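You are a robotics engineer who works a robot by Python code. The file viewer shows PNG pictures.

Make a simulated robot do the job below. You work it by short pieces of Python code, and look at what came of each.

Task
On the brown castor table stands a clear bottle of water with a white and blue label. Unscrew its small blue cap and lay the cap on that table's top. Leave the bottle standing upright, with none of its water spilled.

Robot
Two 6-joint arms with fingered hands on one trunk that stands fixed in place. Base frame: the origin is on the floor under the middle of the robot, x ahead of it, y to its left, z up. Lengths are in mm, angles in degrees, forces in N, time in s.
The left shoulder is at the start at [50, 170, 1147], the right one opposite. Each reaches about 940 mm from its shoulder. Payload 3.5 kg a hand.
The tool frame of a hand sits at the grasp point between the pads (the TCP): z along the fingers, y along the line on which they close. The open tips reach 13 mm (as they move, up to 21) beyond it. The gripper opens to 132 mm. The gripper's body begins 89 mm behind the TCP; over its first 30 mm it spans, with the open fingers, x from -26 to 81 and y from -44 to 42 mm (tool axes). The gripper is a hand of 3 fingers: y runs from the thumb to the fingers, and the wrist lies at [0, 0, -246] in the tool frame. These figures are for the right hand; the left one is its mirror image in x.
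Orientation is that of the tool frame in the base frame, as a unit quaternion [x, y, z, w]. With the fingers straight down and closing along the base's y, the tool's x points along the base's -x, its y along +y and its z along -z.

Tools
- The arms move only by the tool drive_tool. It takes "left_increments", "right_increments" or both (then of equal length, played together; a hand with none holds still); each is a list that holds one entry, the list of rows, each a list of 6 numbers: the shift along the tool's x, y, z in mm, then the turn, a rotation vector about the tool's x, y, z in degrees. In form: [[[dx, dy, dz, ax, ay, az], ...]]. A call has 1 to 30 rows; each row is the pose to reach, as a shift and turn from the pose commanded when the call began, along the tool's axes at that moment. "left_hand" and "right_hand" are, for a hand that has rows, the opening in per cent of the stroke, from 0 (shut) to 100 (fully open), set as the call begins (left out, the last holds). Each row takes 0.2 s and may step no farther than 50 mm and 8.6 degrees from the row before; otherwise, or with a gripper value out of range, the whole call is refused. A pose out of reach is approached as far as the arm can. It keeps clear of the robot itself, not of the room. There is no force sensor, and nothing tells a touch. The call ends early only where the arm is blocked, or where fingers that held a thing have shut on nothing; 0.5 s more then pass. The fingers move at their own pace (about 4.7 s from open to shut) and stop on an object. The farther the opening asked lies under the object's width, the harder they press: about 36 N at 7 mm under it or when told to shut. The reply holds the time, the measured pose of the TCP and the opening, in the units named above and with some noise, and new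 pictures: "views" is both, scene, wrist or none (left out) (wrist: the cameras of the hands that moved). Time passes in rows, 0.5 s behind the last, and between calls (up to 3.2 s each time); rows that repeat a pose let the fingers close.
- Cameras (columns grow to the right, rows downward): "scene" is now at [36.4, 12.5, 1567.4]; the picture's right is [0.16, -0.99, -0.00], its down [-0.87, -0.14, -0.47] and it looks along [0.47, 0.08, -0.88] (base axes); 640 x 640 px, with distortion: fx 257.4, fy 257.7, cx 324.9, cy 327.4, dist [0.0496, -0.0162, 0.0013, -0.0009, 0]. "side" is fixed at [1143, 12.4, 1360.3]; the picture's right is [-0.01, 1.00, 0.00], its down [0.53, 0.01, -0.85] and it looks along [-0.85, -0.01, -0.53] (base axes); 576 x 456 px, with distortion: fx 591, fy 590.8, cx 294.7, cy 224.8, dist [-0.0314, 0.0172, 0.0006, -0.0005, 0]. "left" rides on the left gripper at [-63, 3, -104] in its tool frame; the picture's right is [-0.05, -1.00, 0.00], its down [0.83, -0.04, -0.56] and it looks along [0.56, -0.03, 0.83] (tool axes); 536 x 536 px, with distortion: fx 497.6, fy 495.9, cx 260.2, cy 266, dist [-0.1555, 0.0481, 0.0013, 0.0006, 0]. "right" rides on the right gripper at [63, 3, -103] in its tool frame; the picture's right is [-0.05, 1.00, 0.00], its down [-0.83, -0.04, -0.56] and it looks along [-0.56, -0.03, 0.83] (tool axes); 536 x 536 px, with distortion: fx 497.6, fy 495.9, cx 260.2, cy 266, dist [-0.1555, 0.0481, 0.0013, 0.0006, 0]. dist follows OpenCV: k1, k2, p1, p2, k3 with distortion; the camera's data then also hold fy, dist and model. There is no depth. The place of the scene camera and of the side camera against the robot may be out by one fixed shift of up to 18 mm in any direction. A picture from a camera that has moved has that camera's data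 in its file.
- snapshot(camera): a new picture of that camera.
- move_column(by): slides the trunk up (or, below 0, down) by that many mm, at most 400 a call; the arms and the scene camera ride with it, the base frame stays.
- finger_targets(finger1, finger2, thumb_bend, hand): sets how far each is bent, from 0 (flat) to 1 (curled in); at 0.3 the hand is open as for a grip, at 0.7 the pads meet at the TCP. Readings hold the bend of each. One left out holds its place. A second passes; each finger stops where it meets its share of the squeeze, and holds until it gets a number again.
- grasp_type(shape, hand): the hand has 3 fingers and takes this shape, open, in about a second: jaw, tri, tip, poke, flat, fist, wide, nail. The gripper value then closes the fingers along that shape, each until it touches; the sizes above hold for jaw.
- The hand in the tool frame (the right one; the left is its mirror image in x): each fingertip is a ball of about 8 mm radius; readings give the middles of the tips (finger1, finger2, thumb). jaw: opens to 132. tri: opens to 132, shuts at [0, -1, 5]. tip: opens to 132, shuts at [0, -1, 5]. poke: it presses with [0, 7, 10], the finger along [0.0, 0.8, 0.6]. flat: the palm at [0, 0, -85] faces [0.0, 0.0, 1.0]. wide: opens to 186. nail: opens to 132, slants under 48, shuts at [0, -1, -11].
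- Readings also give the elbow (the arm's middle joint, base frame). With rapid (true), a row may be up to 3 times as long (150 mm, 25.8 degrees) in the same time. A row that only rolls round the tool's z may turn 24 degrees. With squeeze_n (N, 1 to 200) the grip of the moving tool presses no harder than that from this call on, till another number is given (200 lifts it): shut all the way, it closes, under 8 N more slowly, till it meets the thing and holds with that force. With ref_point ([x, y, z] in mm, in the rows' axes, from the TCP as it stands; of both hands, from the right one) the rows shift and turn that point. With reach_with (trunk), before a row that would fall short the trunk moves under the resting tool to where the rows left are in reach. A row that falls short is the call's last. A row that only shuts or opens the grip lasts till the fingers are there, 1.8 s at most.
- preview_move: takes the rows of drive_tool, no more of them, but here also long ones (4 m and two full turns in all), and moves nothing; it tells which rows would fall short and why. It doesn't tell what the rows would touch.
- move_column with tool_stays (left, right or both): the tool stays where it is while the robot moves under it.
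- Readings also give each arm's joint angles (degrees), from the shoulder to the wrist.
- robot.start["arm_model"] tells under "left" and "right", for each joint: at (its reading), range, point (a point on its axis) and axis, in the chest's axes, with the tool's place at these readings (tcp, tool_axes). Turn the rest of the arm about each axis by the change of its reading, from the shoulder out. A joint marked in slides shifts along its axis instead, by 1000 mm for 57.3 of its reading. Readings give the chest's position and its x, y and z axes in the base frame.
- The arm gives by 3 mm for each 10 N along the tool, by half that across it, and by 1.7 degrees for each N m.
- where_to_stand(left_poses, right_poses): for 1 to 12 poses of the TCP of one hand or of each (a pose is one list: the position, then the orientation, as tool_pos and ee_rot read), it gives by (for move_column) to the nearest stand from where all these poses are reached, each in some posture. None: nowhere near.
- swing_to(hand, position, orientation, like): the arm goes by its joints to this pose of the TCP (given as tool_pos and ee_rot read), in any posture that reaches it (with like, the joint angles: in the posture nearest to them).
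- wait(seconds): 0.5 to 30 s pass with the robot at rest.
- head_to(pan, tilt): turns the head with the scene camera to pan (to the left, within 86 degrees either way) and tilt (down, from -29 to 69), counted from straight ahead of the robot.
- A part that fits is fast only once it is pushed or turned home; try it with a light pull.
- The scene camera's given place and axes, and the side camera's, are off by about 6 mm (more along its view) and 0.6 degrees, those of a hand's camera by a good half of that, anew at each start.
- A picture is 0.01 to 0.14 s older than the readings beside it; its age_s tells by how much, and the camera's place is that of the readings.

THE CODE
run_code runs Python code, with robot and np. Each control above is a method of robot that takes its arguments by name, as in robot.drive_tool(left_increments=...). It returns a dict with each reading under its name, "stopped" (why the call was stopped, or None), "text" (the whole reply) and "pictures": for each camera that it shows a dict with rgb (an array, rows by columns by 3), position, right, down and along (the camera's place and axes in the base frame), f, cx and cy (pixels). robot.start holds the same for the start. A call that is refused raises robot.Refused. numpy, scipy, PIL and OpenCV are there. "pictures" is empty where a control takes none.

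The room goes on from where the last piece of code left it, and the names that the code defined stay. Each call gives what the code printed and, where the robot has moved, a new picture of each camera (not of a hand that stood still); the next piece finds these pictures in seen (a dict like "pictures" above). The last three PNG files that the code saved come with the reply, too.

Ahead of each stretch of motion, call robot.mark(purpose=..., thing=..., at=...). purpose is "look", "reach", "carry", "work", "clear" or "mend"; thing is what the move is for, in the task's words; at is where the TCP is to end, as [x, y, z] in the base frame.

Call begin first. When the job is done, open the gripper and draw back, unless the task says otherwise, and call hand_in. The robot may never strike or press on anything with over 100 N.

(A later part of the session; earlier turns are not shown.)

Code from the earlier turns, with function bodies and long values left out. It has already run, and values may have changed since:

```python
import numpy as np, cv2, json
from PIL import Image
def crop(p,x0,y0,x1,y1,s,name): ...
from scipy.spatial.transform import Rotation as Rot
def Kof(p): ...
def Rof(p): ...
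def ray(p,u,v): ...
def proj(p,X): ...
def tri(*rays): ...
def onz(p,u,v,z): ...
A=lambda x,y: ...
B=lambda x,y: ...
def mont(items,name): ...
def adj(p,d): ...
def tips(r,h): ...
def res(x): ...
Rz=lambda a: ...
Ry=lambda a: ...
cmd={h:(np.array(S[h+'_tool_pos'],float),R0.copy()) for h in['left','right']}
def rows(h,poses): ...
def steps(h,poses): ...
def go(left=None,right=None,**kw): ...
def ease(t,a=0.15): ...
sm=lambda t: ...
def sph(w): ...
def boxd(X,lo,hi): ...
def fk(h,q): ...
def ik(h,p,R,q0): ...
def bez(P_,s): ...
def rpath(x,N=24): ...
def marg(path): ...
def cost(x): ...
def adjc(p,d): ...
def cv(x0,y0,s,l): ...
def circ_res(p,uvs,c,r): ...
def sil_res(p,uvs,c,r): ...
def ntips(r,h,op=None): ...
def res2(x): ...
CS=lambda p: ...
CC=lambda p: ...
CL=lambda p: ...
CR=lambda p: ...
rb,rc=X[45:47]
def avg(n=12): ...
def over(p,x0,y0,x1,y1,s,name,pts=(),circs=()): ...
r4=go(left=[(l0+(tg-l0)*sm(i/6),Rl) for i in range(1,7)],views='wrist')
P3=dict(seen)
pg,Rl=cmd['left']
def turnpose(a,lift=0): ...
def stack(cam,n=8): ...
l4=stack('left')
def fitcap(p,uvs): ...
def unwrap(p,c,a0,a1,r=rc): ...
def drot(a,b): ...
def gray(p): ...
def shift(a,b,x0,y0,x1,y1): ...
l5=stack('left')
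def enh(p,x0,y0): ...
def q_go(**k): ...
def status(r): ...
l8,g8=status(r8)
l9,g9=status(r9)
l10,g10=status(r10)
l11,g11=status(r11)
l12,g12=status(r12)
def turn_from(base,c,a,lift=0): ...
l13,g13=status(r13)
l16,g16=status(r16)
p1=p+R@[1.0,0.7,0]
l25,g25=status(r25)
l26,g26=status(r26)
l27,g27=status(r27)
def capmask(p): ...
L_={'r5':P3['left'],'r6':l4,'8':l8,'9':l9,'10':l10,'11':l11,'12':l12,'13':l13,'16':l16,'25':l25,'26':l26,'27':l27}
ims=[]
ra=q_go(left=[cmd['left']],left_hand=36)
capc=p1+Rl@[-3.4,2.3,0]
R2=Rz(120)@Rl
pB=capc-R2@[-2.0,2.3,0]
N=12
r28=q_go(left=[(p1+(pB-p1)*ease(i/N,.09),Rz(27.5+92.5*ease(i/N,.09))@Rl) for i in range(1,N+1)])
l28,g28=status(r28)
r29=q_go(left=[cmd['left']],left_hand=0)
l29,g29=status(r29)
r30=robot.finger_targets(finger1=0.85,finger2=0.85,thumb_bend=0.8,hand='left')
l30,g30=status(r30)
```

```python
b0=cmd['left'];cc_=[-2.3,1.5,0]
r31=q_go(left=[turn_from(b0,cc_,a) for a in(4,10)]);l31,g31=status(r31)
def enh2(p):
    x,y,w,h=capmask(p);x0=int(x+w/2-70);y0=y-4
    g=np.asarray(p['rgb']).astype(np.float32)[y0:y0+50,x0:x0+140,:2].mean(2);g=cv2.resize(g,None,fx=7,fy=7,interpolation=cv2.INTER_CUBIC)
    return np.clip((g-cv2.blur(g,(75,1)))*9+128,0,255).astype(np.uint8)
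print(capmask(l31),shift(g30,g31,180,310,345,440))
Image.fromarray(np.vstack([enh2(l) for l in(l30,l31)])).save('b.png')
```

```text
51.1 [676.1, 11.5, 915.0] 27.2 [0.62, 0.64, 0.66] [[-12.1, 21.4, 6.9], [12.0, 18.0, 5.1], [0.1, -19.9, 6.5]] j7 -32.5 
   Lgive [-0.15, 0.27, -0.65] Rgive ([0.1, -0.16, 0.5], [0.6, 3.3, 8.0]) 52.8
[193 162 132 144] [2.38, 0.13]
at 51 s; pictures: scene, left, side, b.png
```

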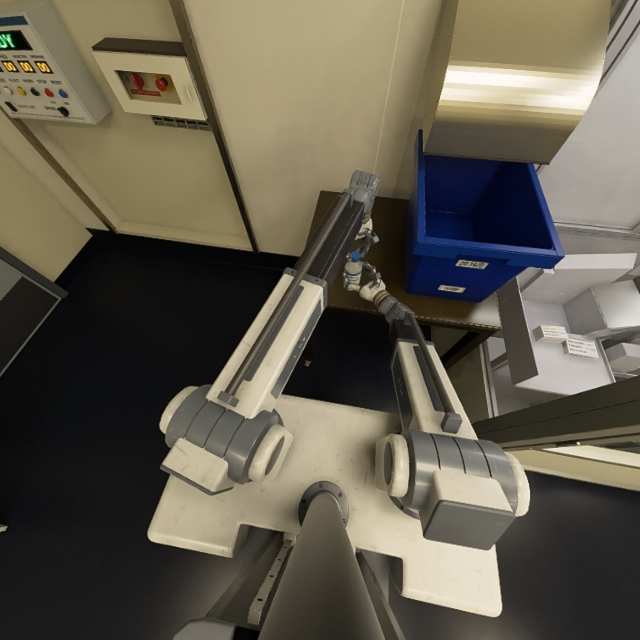

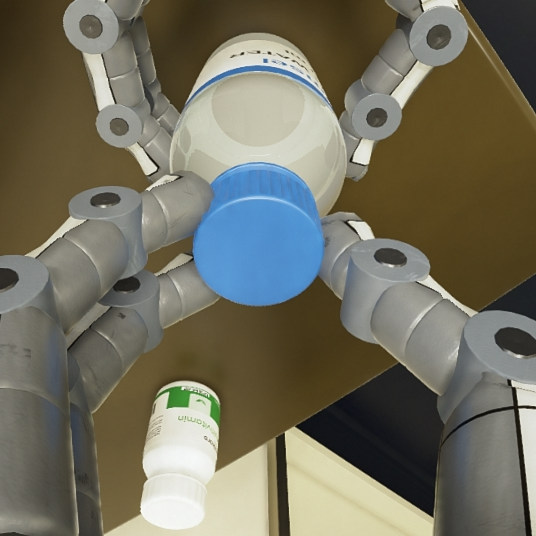

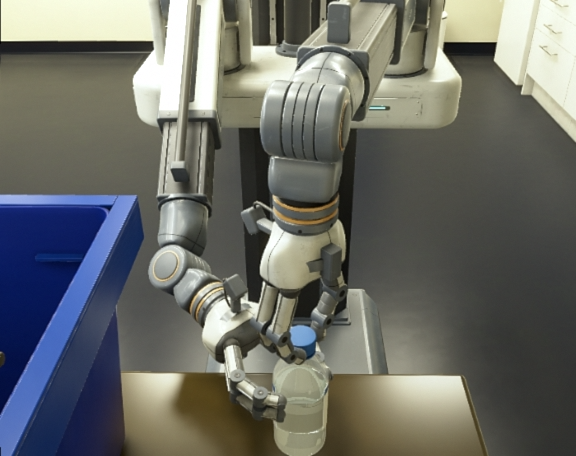

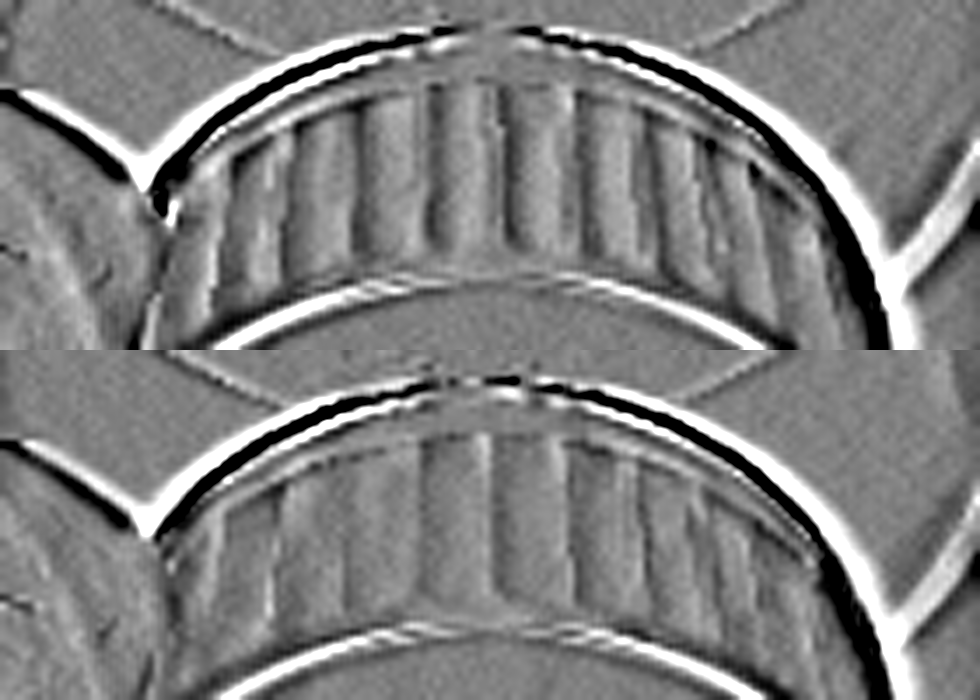

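```python
r32=q_go(left=[turn_from(b0,cc_,15)]);l32,g32=status(r32)
print(capmask(l32),shift(g30,g32,180,310,345,440))
Image.fromarray(np.vstack([enh2(l) for l in(l30,l31,l32)])).save('b.png')
```

```text
51.7 [675.4, 12.1, 916.1] 27.0 [0.62, 0.64, 0.66] [[-11.9, 19.7, 6.4], [11.9, 17.8, 6.5], [0.1, -19.9, 6.5]] j7 -27.9 
   Lgive [0.17, 0.3, -1.14] Rgive ([0.08, -0.21, 0.81], [0.4, 3.5, 9.1]) 53.0
[193 164 132 143] [3.09, 0.29]
at 52 s; pictures: scene, left, side, b.png
```

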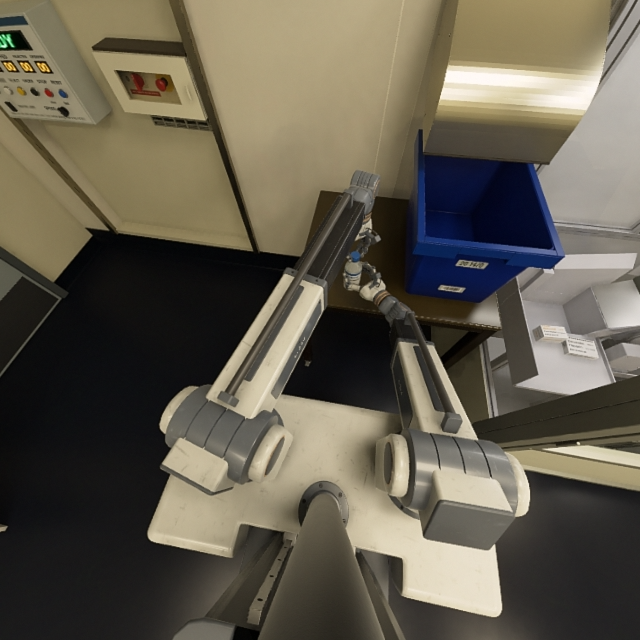

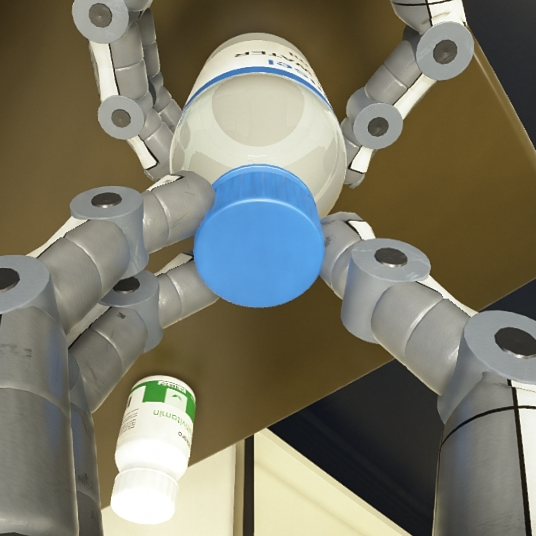

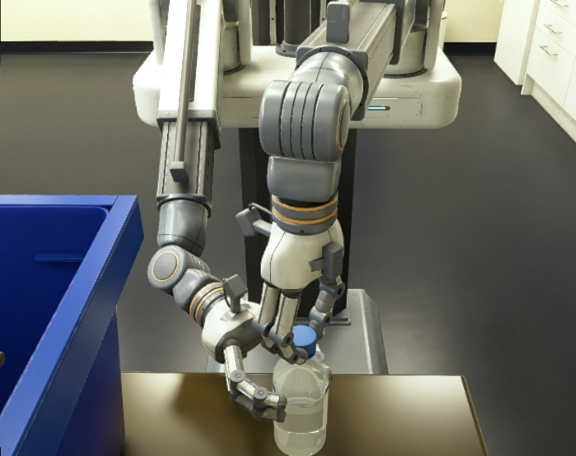

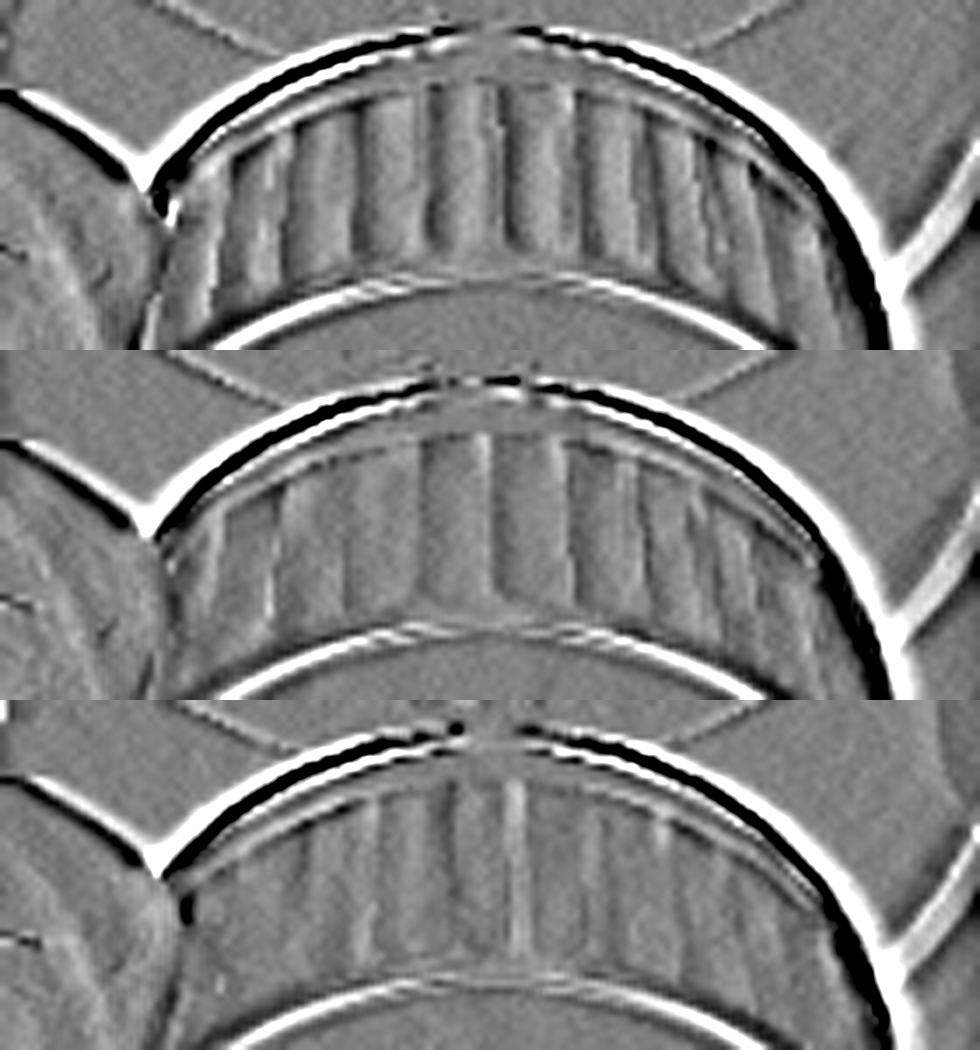

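```python
r33=q_go(left=[turn_from(b0,cc_,20)]);l33,g33=status(r33)
print(capmask(l33),shift(g30,g33,180,310,345,440))
Image.fromarray(np.vstack([enh2(l) for l in(l31,l32,stack('left'))])).save('b.png')
```

```text
52.3 [675.9, 13.8, 915.6] 27.8 [0.62, 0.65, 0.66] [[-12.1, 20.2, 6.1], [12.1, 17.2, 6.3], [0.4, -19.5, 7.0]] j7 -22.6 
   Lgive [0.17, 0.07, -0.94] Rgive ([0.09, -0.2, 0.86], [0.4, 3.2, 9.1]) 53.0
[195 158 132 144] [2.38, 0.52]
at 52 s; pictures: scene, left, side, b.png
```

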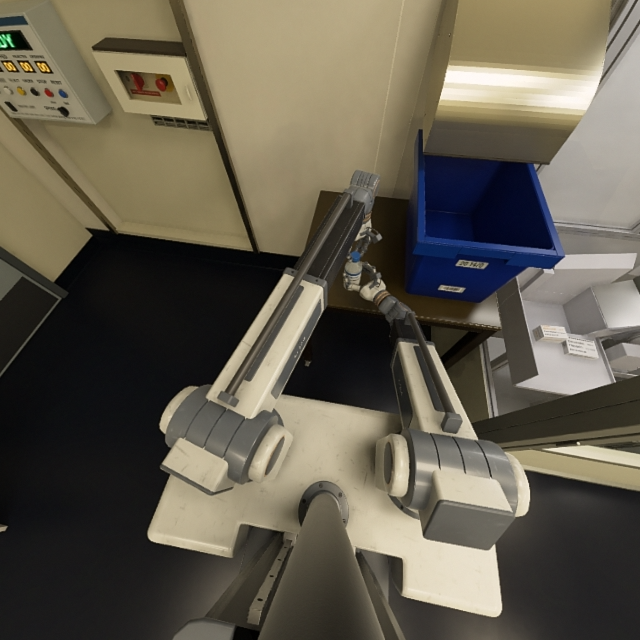

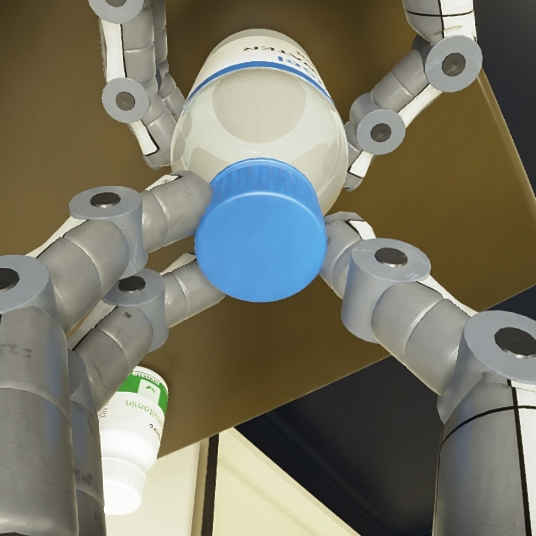

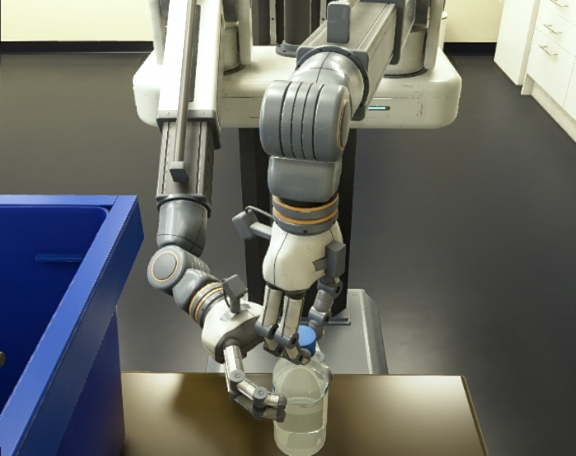

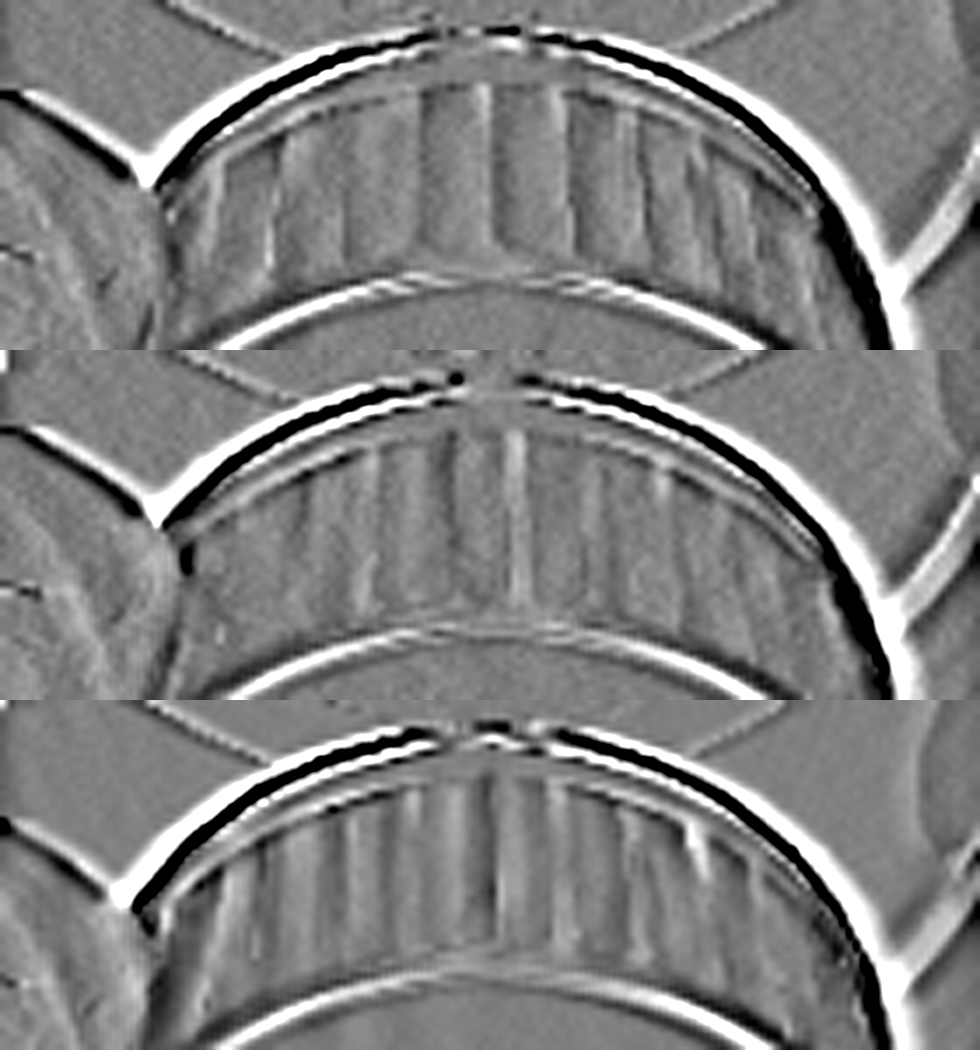

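```python
Rx=lambda a:Rot.from_euler('x',a,degrees=True).as_matrix()
robot.mark(purpose='mend',thing='small blue cap',at=[676,11,926])
ra=q_go(left=[cmd['left']],left_hand=30);status(ra)
p0,Rp=cmd['left'];R3=Rz(118)@Rl@Rx(-3);pH=capc-R3@[0,1.5,4.6];pH[2]=930
def interp(a,b,s):return a[0]+(b[0]-a[0])*s,a[1]@Rot.from_rotvec(s*Rot.from_matrix(a[1].T@b[1]).as_rotvec()).as_matrix()
r34=q_go(left=[interp((p0,Rp),(pH,R3),s) for s in(.2,.5,.8,1)]);l34,g34=status(r34)
r35=q_go(left=[cmd['left']],left_hand=16);l35,g35=status(r35)
s35=stack('side');T=tips(r35,'left');print(T,cmd['left'][0])
over(CS(s35),250,280,350,380,10,'b.png',T,[([676.6,10,917],rc)])
```

```text
53.5 [675.9, 14.0, 913.4] 40.2 [0.57, 0.58, 0.58] [[-12.2, 29.3, 4.7], [11.5, 27.5, 5.2], [-0.1, -29.0, 3.6]] j7 -21.7 
   Lgive [0.15, 0.16, -0.03] Rgive ([0.19, -0.06, 0.28], [0.4, 3.4, 8.0]) 53.0
54.9 [674.3, 11.3, 933.1] 39.9 [0.58, 0.58, 0.58] [[-12.0, 28.0, 5.1], [11.5, 27.5, 5.2], [-0.1, -29.0, 3.6]] j7 -44.4 
   Lgive [0.1, -0.27, -0.1] Rgive ([0.19, -0.07, 0.24], [0.4, 3.5, 7.9]) 53.0
56.0 [674.2, 11.3, 933.0] 21.2 [0.64, 0.64, 0.64] [[-11.5, 18.4, 5.3], [12.1, 19.2, 4.8], [-0.2, -18.9, 3.8]] j7 -44.3 
   Lgive [0.11, -0.25, -0.05] Rgive ([0.19, -0.07, 0.24], [0.4, 3.5, 7.9]) 53.0
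[[674.4 -10.6 928.7]
 [694.8   1.3 929.3]
 [664.1  27.  928.2]] [676.   11.4 930. ]
at 56 s; pictures: scene, left, side, b.png
```

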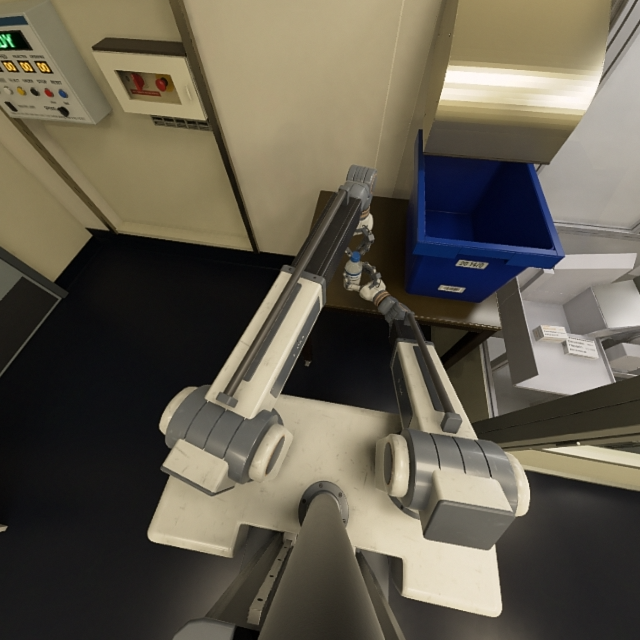

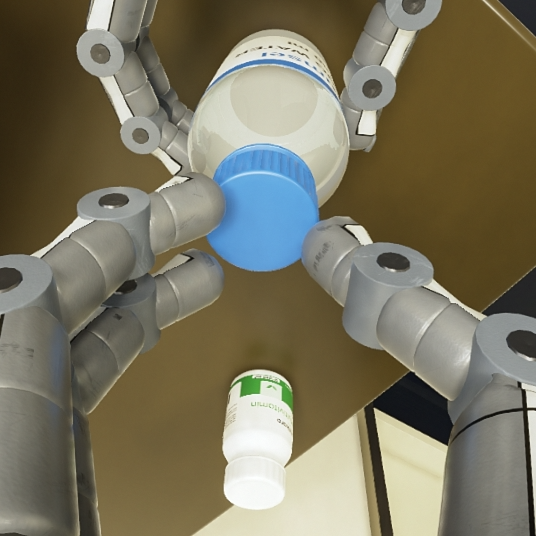

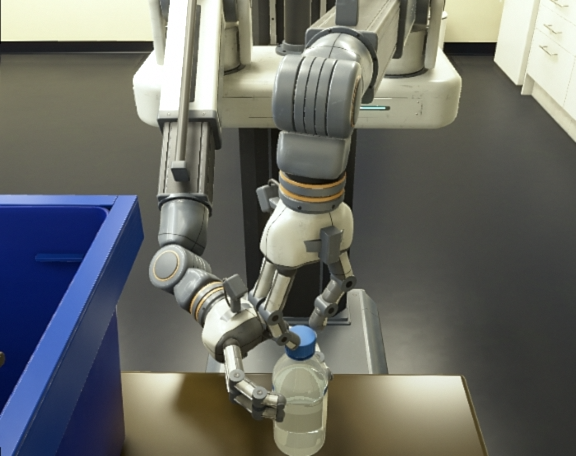

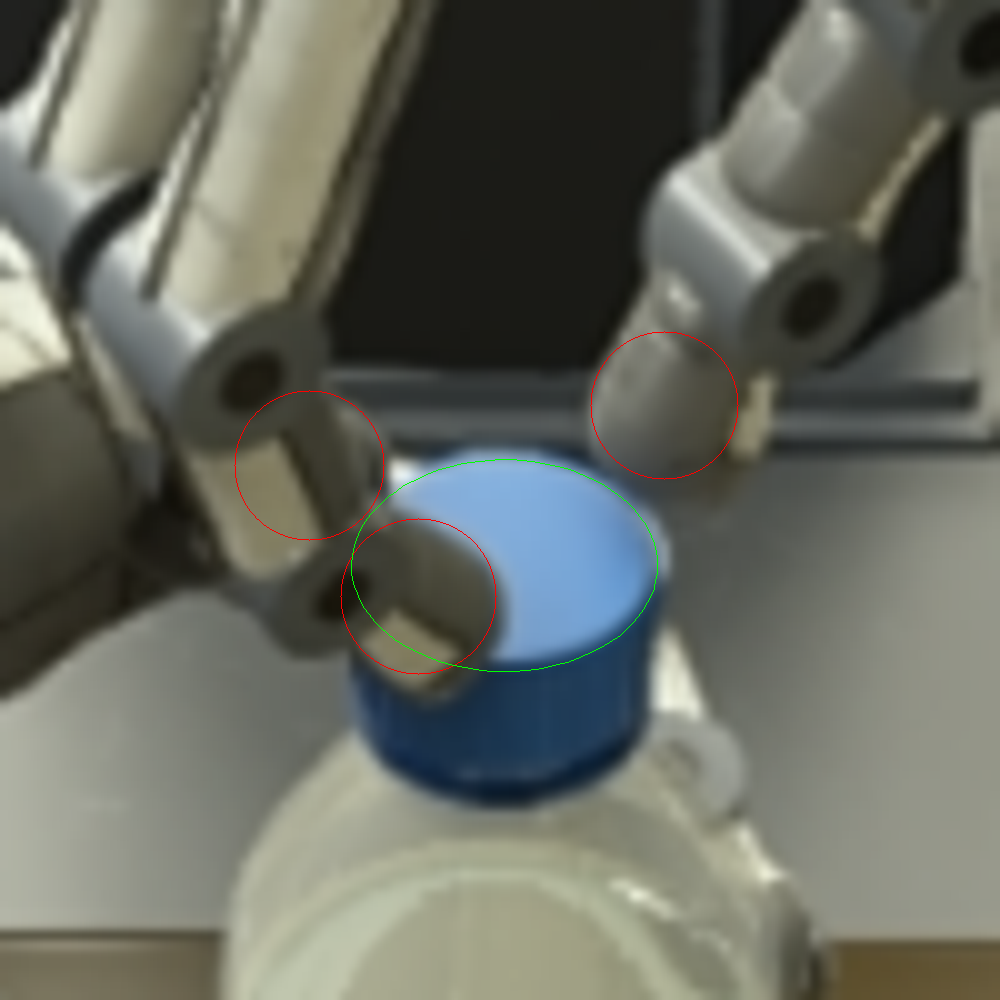

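```python
robot.mark(purpose='work',thing='small blue cap',at=[675,11,922])
def atz(z):p=cmd['left'][0].copy();p[2]=z;return p,cmd['left'][1]
r36=q_go(left=[atz(z) for z in(926,922.5,919.5,917)]);l36,g36=status(r36)
print('push N',(r36['left_tool_pos'][2]-917-2.8)/0.3,tips(r36,'left'))
over(CS(stack('side')),250,280,350,380,8,'b.png',tips(r36,'left'))
```

```text
57.2 [675.2, 11.0, 926.6] 22.9 [0.64, 0.63, 0.63] [[-11.9, 18.9, 4.9], [12.1, 19.2, 4.8], [-0.4, -20.0, 4.1]] j7 -44.4 
   Lgive [-0.02, -0.46, -0.03] Rgive ([0.17, -0.1, 0.19], [0.0, 3.5, 7.9]) 53.0
push N 22.666666666666742 [[675.3 -11.5 922.7]
 [695.8   1.  923. ]
 [664.4  27.5 921.4]]
at 57 s; pictures: scene, left, side, b.png
```

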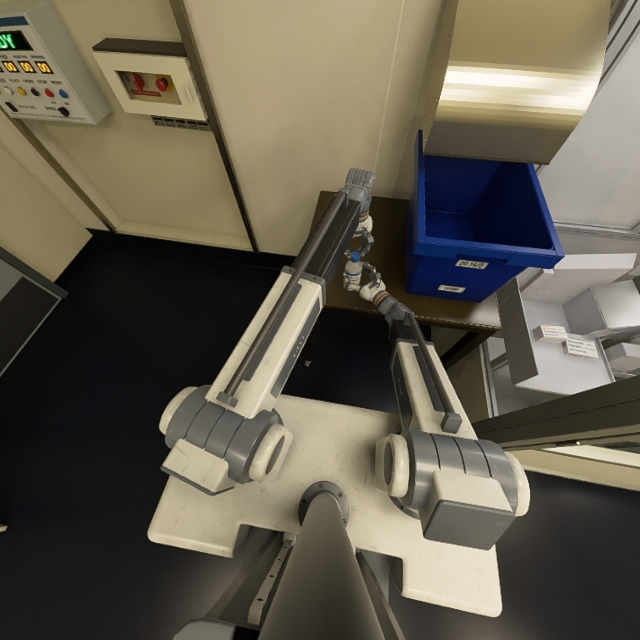

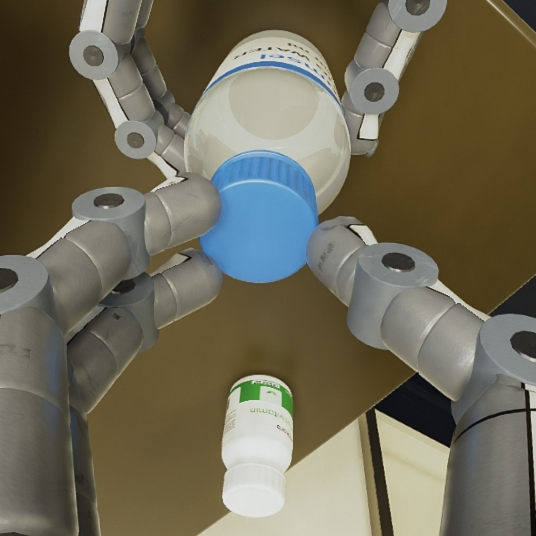

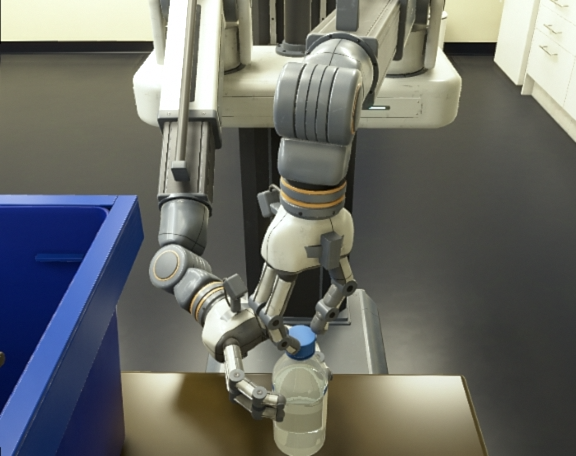

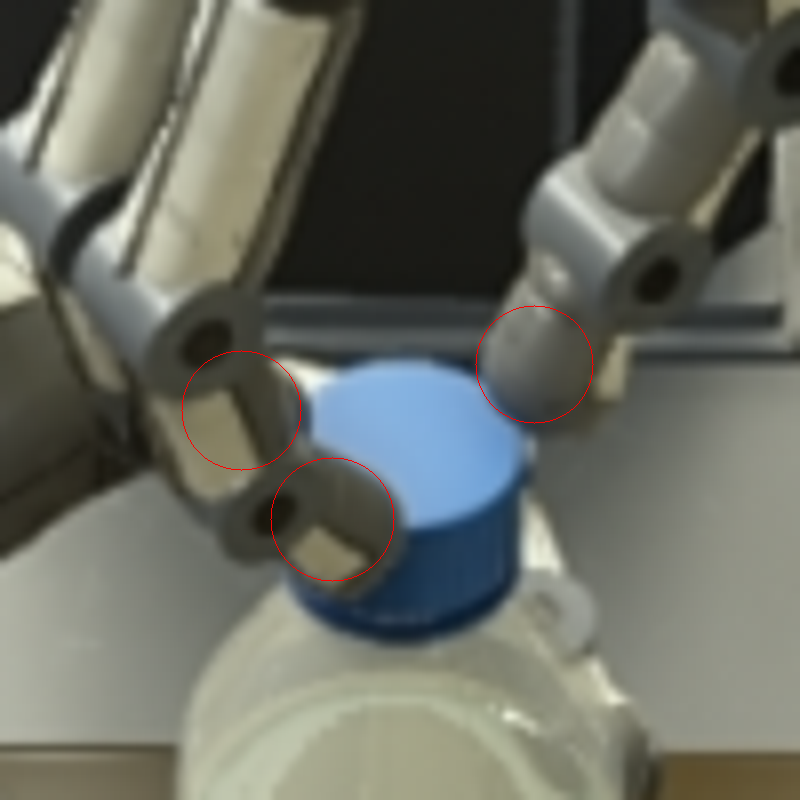

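```python
r37=q_go(left=[atz(z) for z in(914,911,908.5)],left_hand=0);l37,g37=status(r37)
push=lambda r:round((r['left_tool_pos'][2]-cmd['left'][0][2]-2.8)/0.3)
print('push N',push(r37),tips(r37,'left'),capmask(l36),capmask(l37))
over(CS(stack('side')),250,280,350,380,8,'b.png',tips(r37,'left'))
```

```text
58.0 [674.5, 11.8, 924.7] 25.7 [0.64, 0.64, 0.62] [[-11.9, 18.4, 3.8], [12.4, 18.8, 5.5], [0.3, -20.6, 3.7]] j7 -44.5 
   Lgive [-0.42, -0.67, -0.05] Rgive ([0.16, -0.06, 0.26], [0.2, 3.1, 8.0]) 53.1
push N 45 [[674.3 -10.3 922.1]
 [695.2   2.2 920.5]
 [664.   29.2 919.7]] [200 150 118 132] [201 153 121 134]
at 58 s; pictures: scene, left, side, b.png
```

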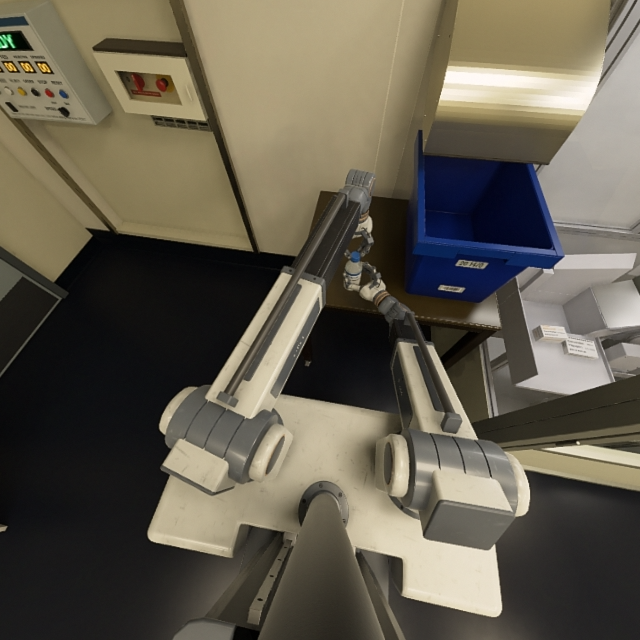

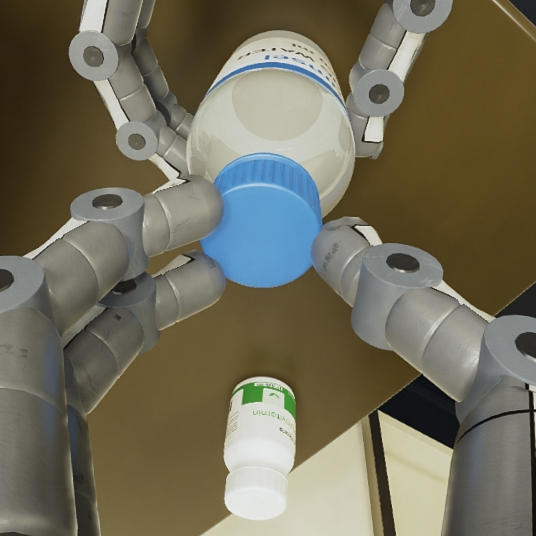

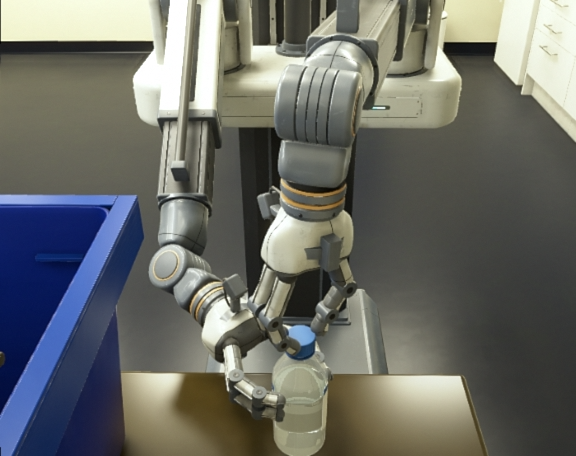

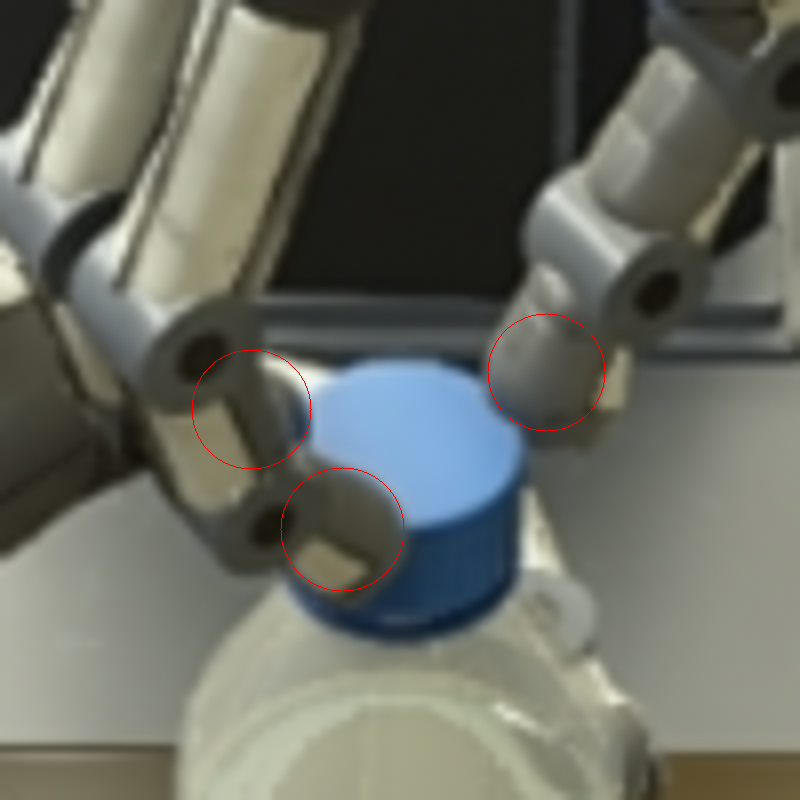

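```python
b1=cmd['left']
def vturn(base,c,a,lift=0):
    p,R=base;c=np.r_[c[:2],0];return c+Rz(a)@(p-c)+[0,0,lift],Rz(a)@R
r38=q_go(left=[vturn(b1,capc,a) for a in(3,8,15)]);l38,g38=status(r38)
print('push N',push(r38),tips(r38,'left'),capmask(l38),shift(g37,g38,180,310,345,440))
Image.fromarray(np.vstack([enh2(l) for l in(l37,stack('left'))])).save('b.png')
```

```text
59.1 [673.5, 9.6, 915.2] 24.0 [0.63, 0.64, 0.62] [[-12.2, 18.9, 4.9], [11.9, 18.7, 4.7], [0.3, -20.6, 3.7]] j7 -30.0 
   Lgive [-0.17, -0.04, -0.86] Rgive ([0.23, -0.01, 0.32], [1.3, 2.6, 6.8]) 53.7
push N 13 [[678.9 -12.5 911.4]
 [695.4   5.1 911.6]
 [659.   23.9 910.3]] [196 167 130 142] [-1.99, 0.37]
at 59 s; pictures: scene, left, side, b.png
```

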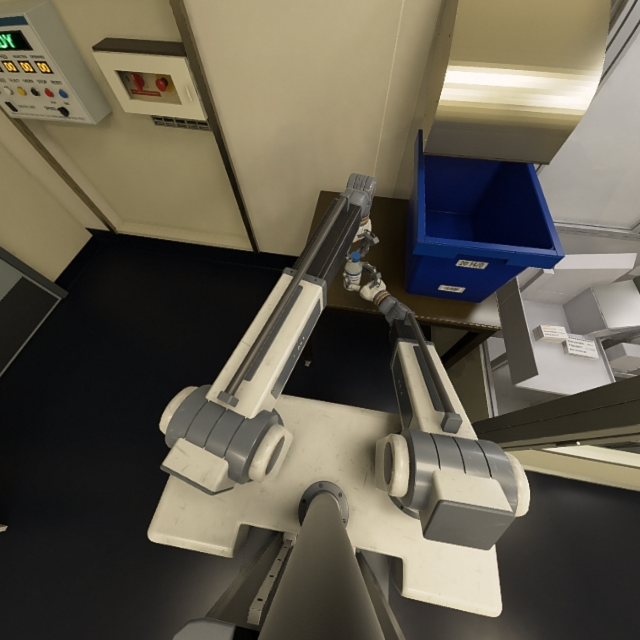

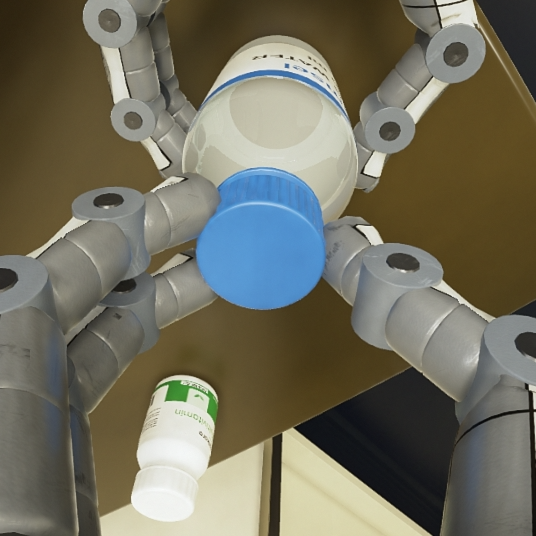

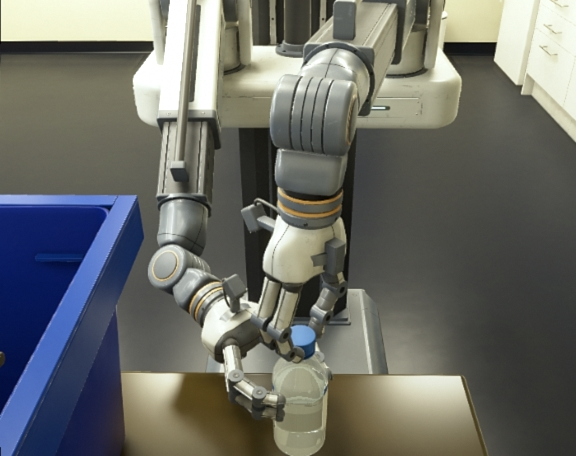

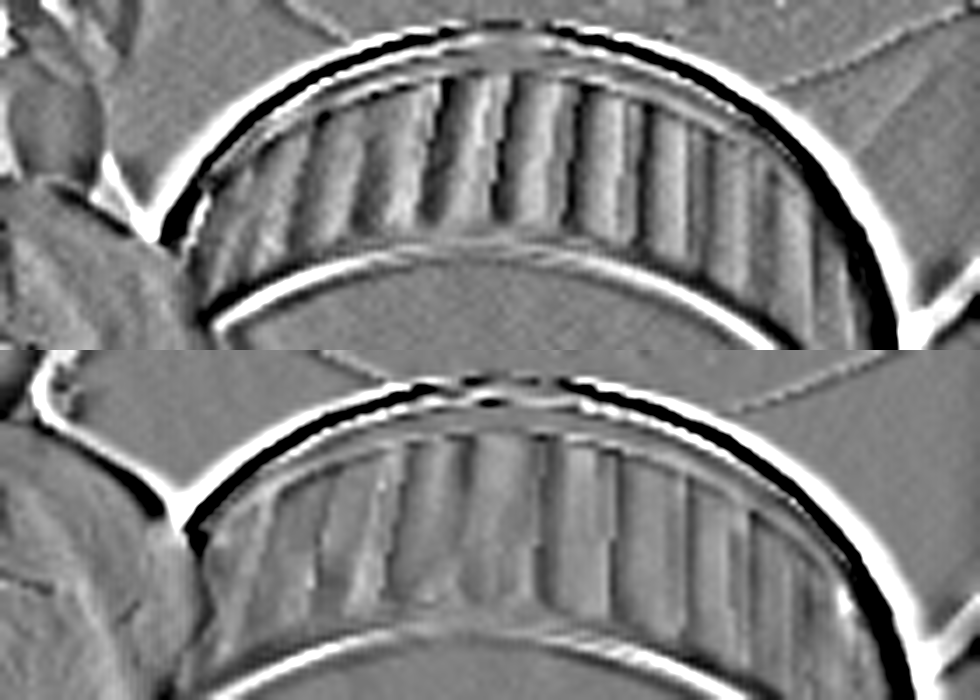

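```python
robot.mark(purpose='mend',thing='small blue cap',at=[676,11,927])
ra=q_go(left=[cmd['left']],left_hand=29);status(ra)
p0,Rp=cmd['left'];R3=Rz(133)@Rl@Rx(-2.5);pH=capc-R3@[0,2.0,4.6];pH[2]=931
r39=q_go(left=[interp((p0,Rp),(pH,R3),s) for s in(.2,.5,.8,1)]);l39,g39=status(r39)
r40=q_go(left=[cmd['left']],left_hand=10);l40,g40=status(r40)
s40=stack('side');T=tips(r40,'left');print(T,cmd['left'][0],capmask(l39))
over(CS(s40),250,280,350,380,8,'b.png',T,[([675.5,10,917],rc)])
```

```text
60.2 [675.6, 10.1, 910.8] 38.9 [0.58, 0.59, 0.58] [[-11.8, 27.4, 4.6], [12.1, 27.5, 5.4], [-0.1, -27.9, 4.0]] j7 -29.4 
   Lgive [-0.06, -0.06, -0.33] Rgive ([0.24, -0.01, 0.03], [1.5, 2.0, 9.0]) 53.7
61.3 [673.8, 8.9, 933.2] 39.0 [0.58, 0.58, 0.58] [[-12.1, 28.1, 5.1], [12.1, 27.5, 5.4], [-0.1, -27.9, 4.0]] j7 -29.2 
   Lgive [0.05, -0.22, -0.29] Rgive ([0.25, -0.02, -0.0], [1.5, 2.0, 9.0]) 53.7
62.4 [673.8, 8.9, 933.1] 13.5 [0.67, 0.68, 0.66] [[-12.5, 13.1, 3.7], [11.6, 12.8, 4.5], [-0.1, -12.8, 2.6]] j7 -29.2 
   Lgive [0.05, -0.22, -0.29] Rgive ([0.26, -0.02, -0.02], [1.4, 2.1, 9.0]) 53.7
[[675.   -9.3 930. ]
 [691.2   8.5 929.2]
 [664.5  17.5 929.9]] [675.3  11.4 931. ] [207 145 116 128]
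at 62 s; pictures: scene, left, side, b.png
```

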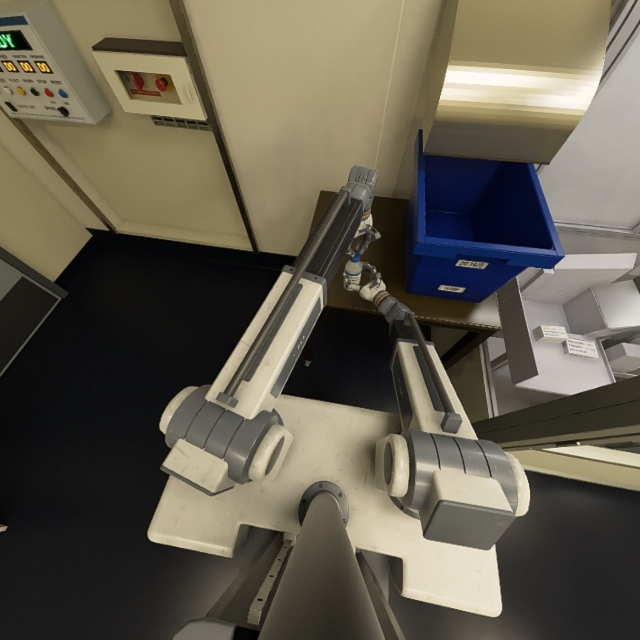

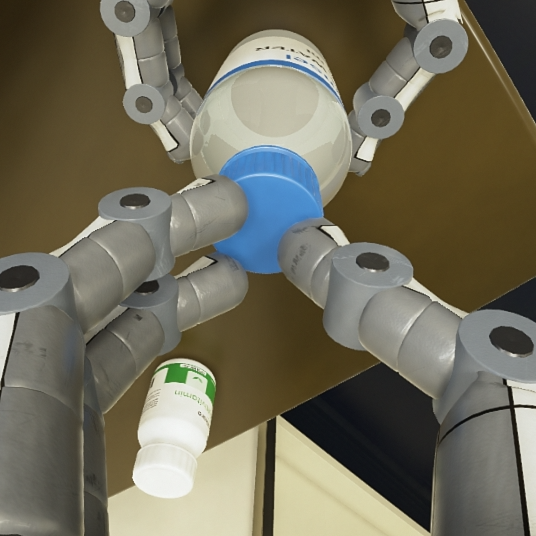

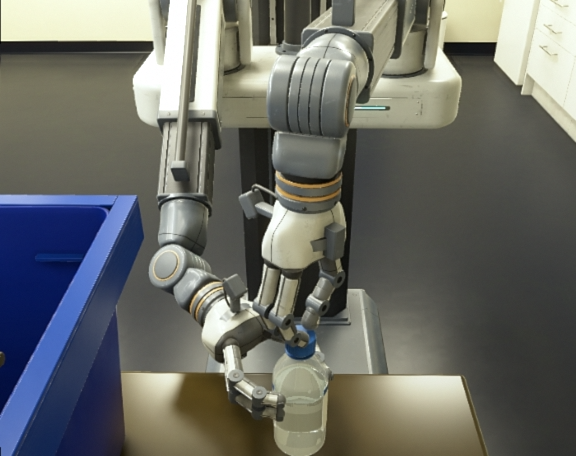

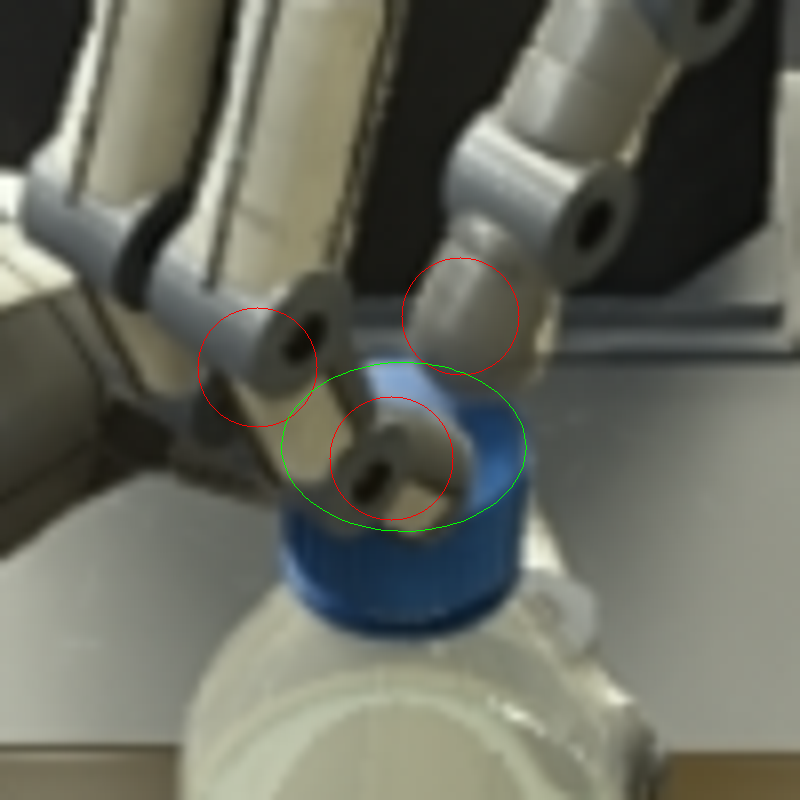

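```python
robot.mark(purpose='work',thing='small blue cap',at=[675,11,927])
r41=q_go(left=[atz(z) for z in(930,928,924,920,916,913)],left_hand=13.5);l41,g41=status(r41)
print('push N',push(r41),tips(r41,'left'),capmask(l41))
over(CS(stack('side')),250,280,350,380,8,'b.png',tips(r41,'left'))
```

```text
64.3 [674.4, 11.2, 929.3] 21.3 [0.66, 0.66, 0.65] [[-11.3, 16.2, 3.0], [11.9, 14.5, 3.2], [-0.2, -15.3, 2.2]] j7 -29.2 
   Lgive [-0.15, -0.62, -0.16] Rgive ([0.23, -0.04, -0.03], [-0.4, 1.1, 7.8]) 53.2
push N 45 [[678.7  -8.2 927.1]
 [693.2   9.9 926.9]
 [663.2  21.4 926.3]] [211 147 113 131]
at 64 s; pictures: scene, left, side, b.png
```

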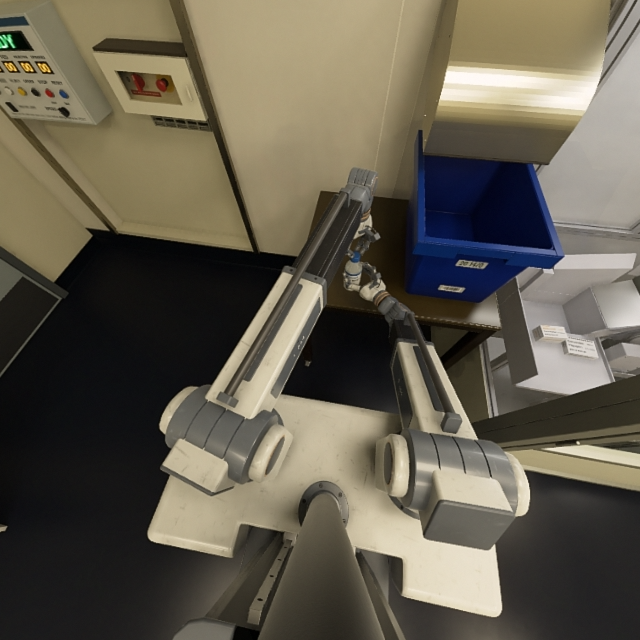

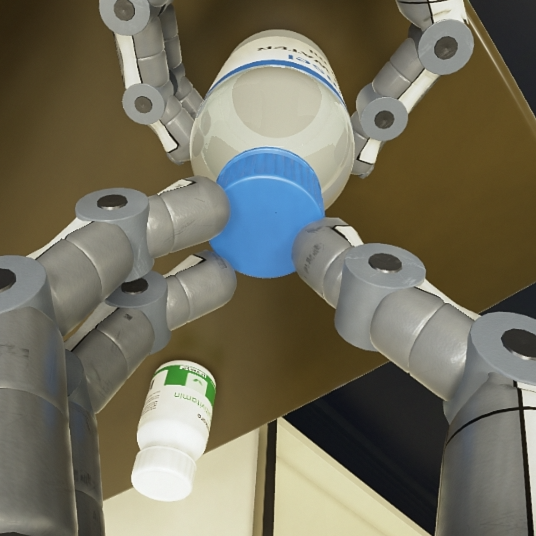

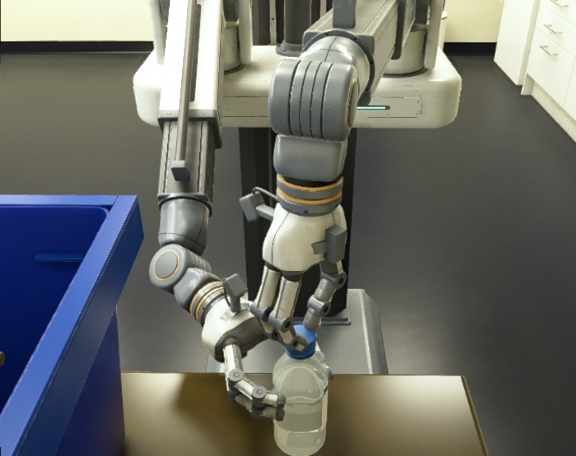

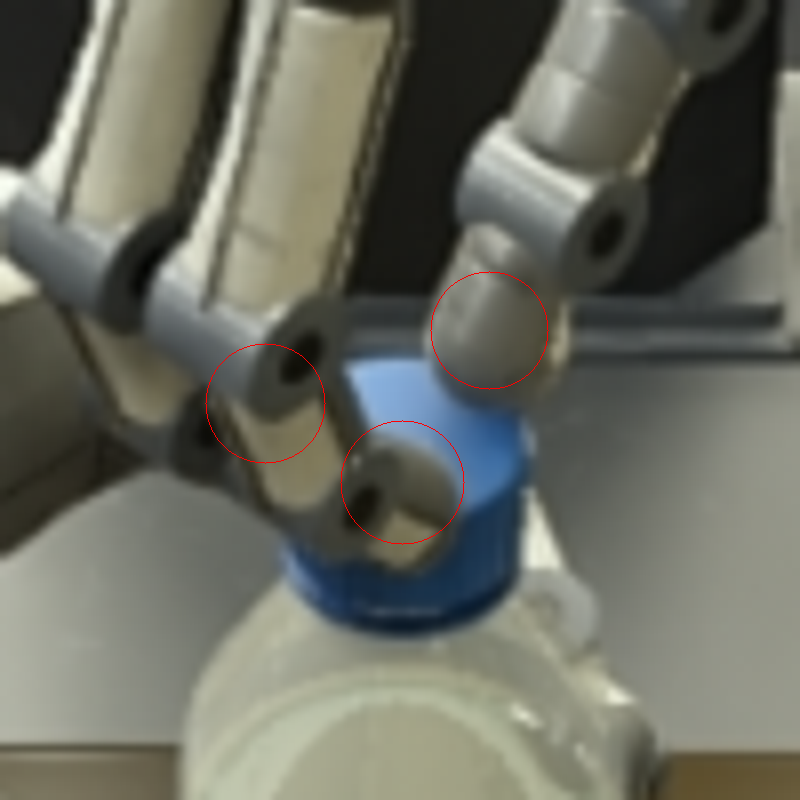

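```python
b1=atz(908.5)
r42=q_go(left=[b1,b1]+[vturn(b1,capc,a) for a in(3,8,15)]);l42,g42=status(r42)
print('push N',push(r42),tips(r42,'left'),capmask(l42),shift(g41,g42,180,310,345,440))
Image.fromarray(np.vstack([enh2(l) for l in(l41,stack('left'))])).save('b.png')
```

```text
66.0 [673.2, 13.6, 925.9] 19.2 [0.72, 0.66, 0.65] [[-12.5, 5.9, -1.4], [13.1, 15.8, 3.6], [0.0, -10.6, -0.2]] j7 -14.2 
   Lgive [0.38, 0.09, -0.35] Rgive ([0.25, 0.03, 0.09], [0.0, 2.3, 7.7]) 53.1
push N 49 [[672.4  -0.2 927.5]
 [693.4  17.6 923. ]
 [663.9  18.6 925.7]] [195 138 118 134] [2.35, 0.38]
at 66 s; pictures: scene, left, side, b.png
```

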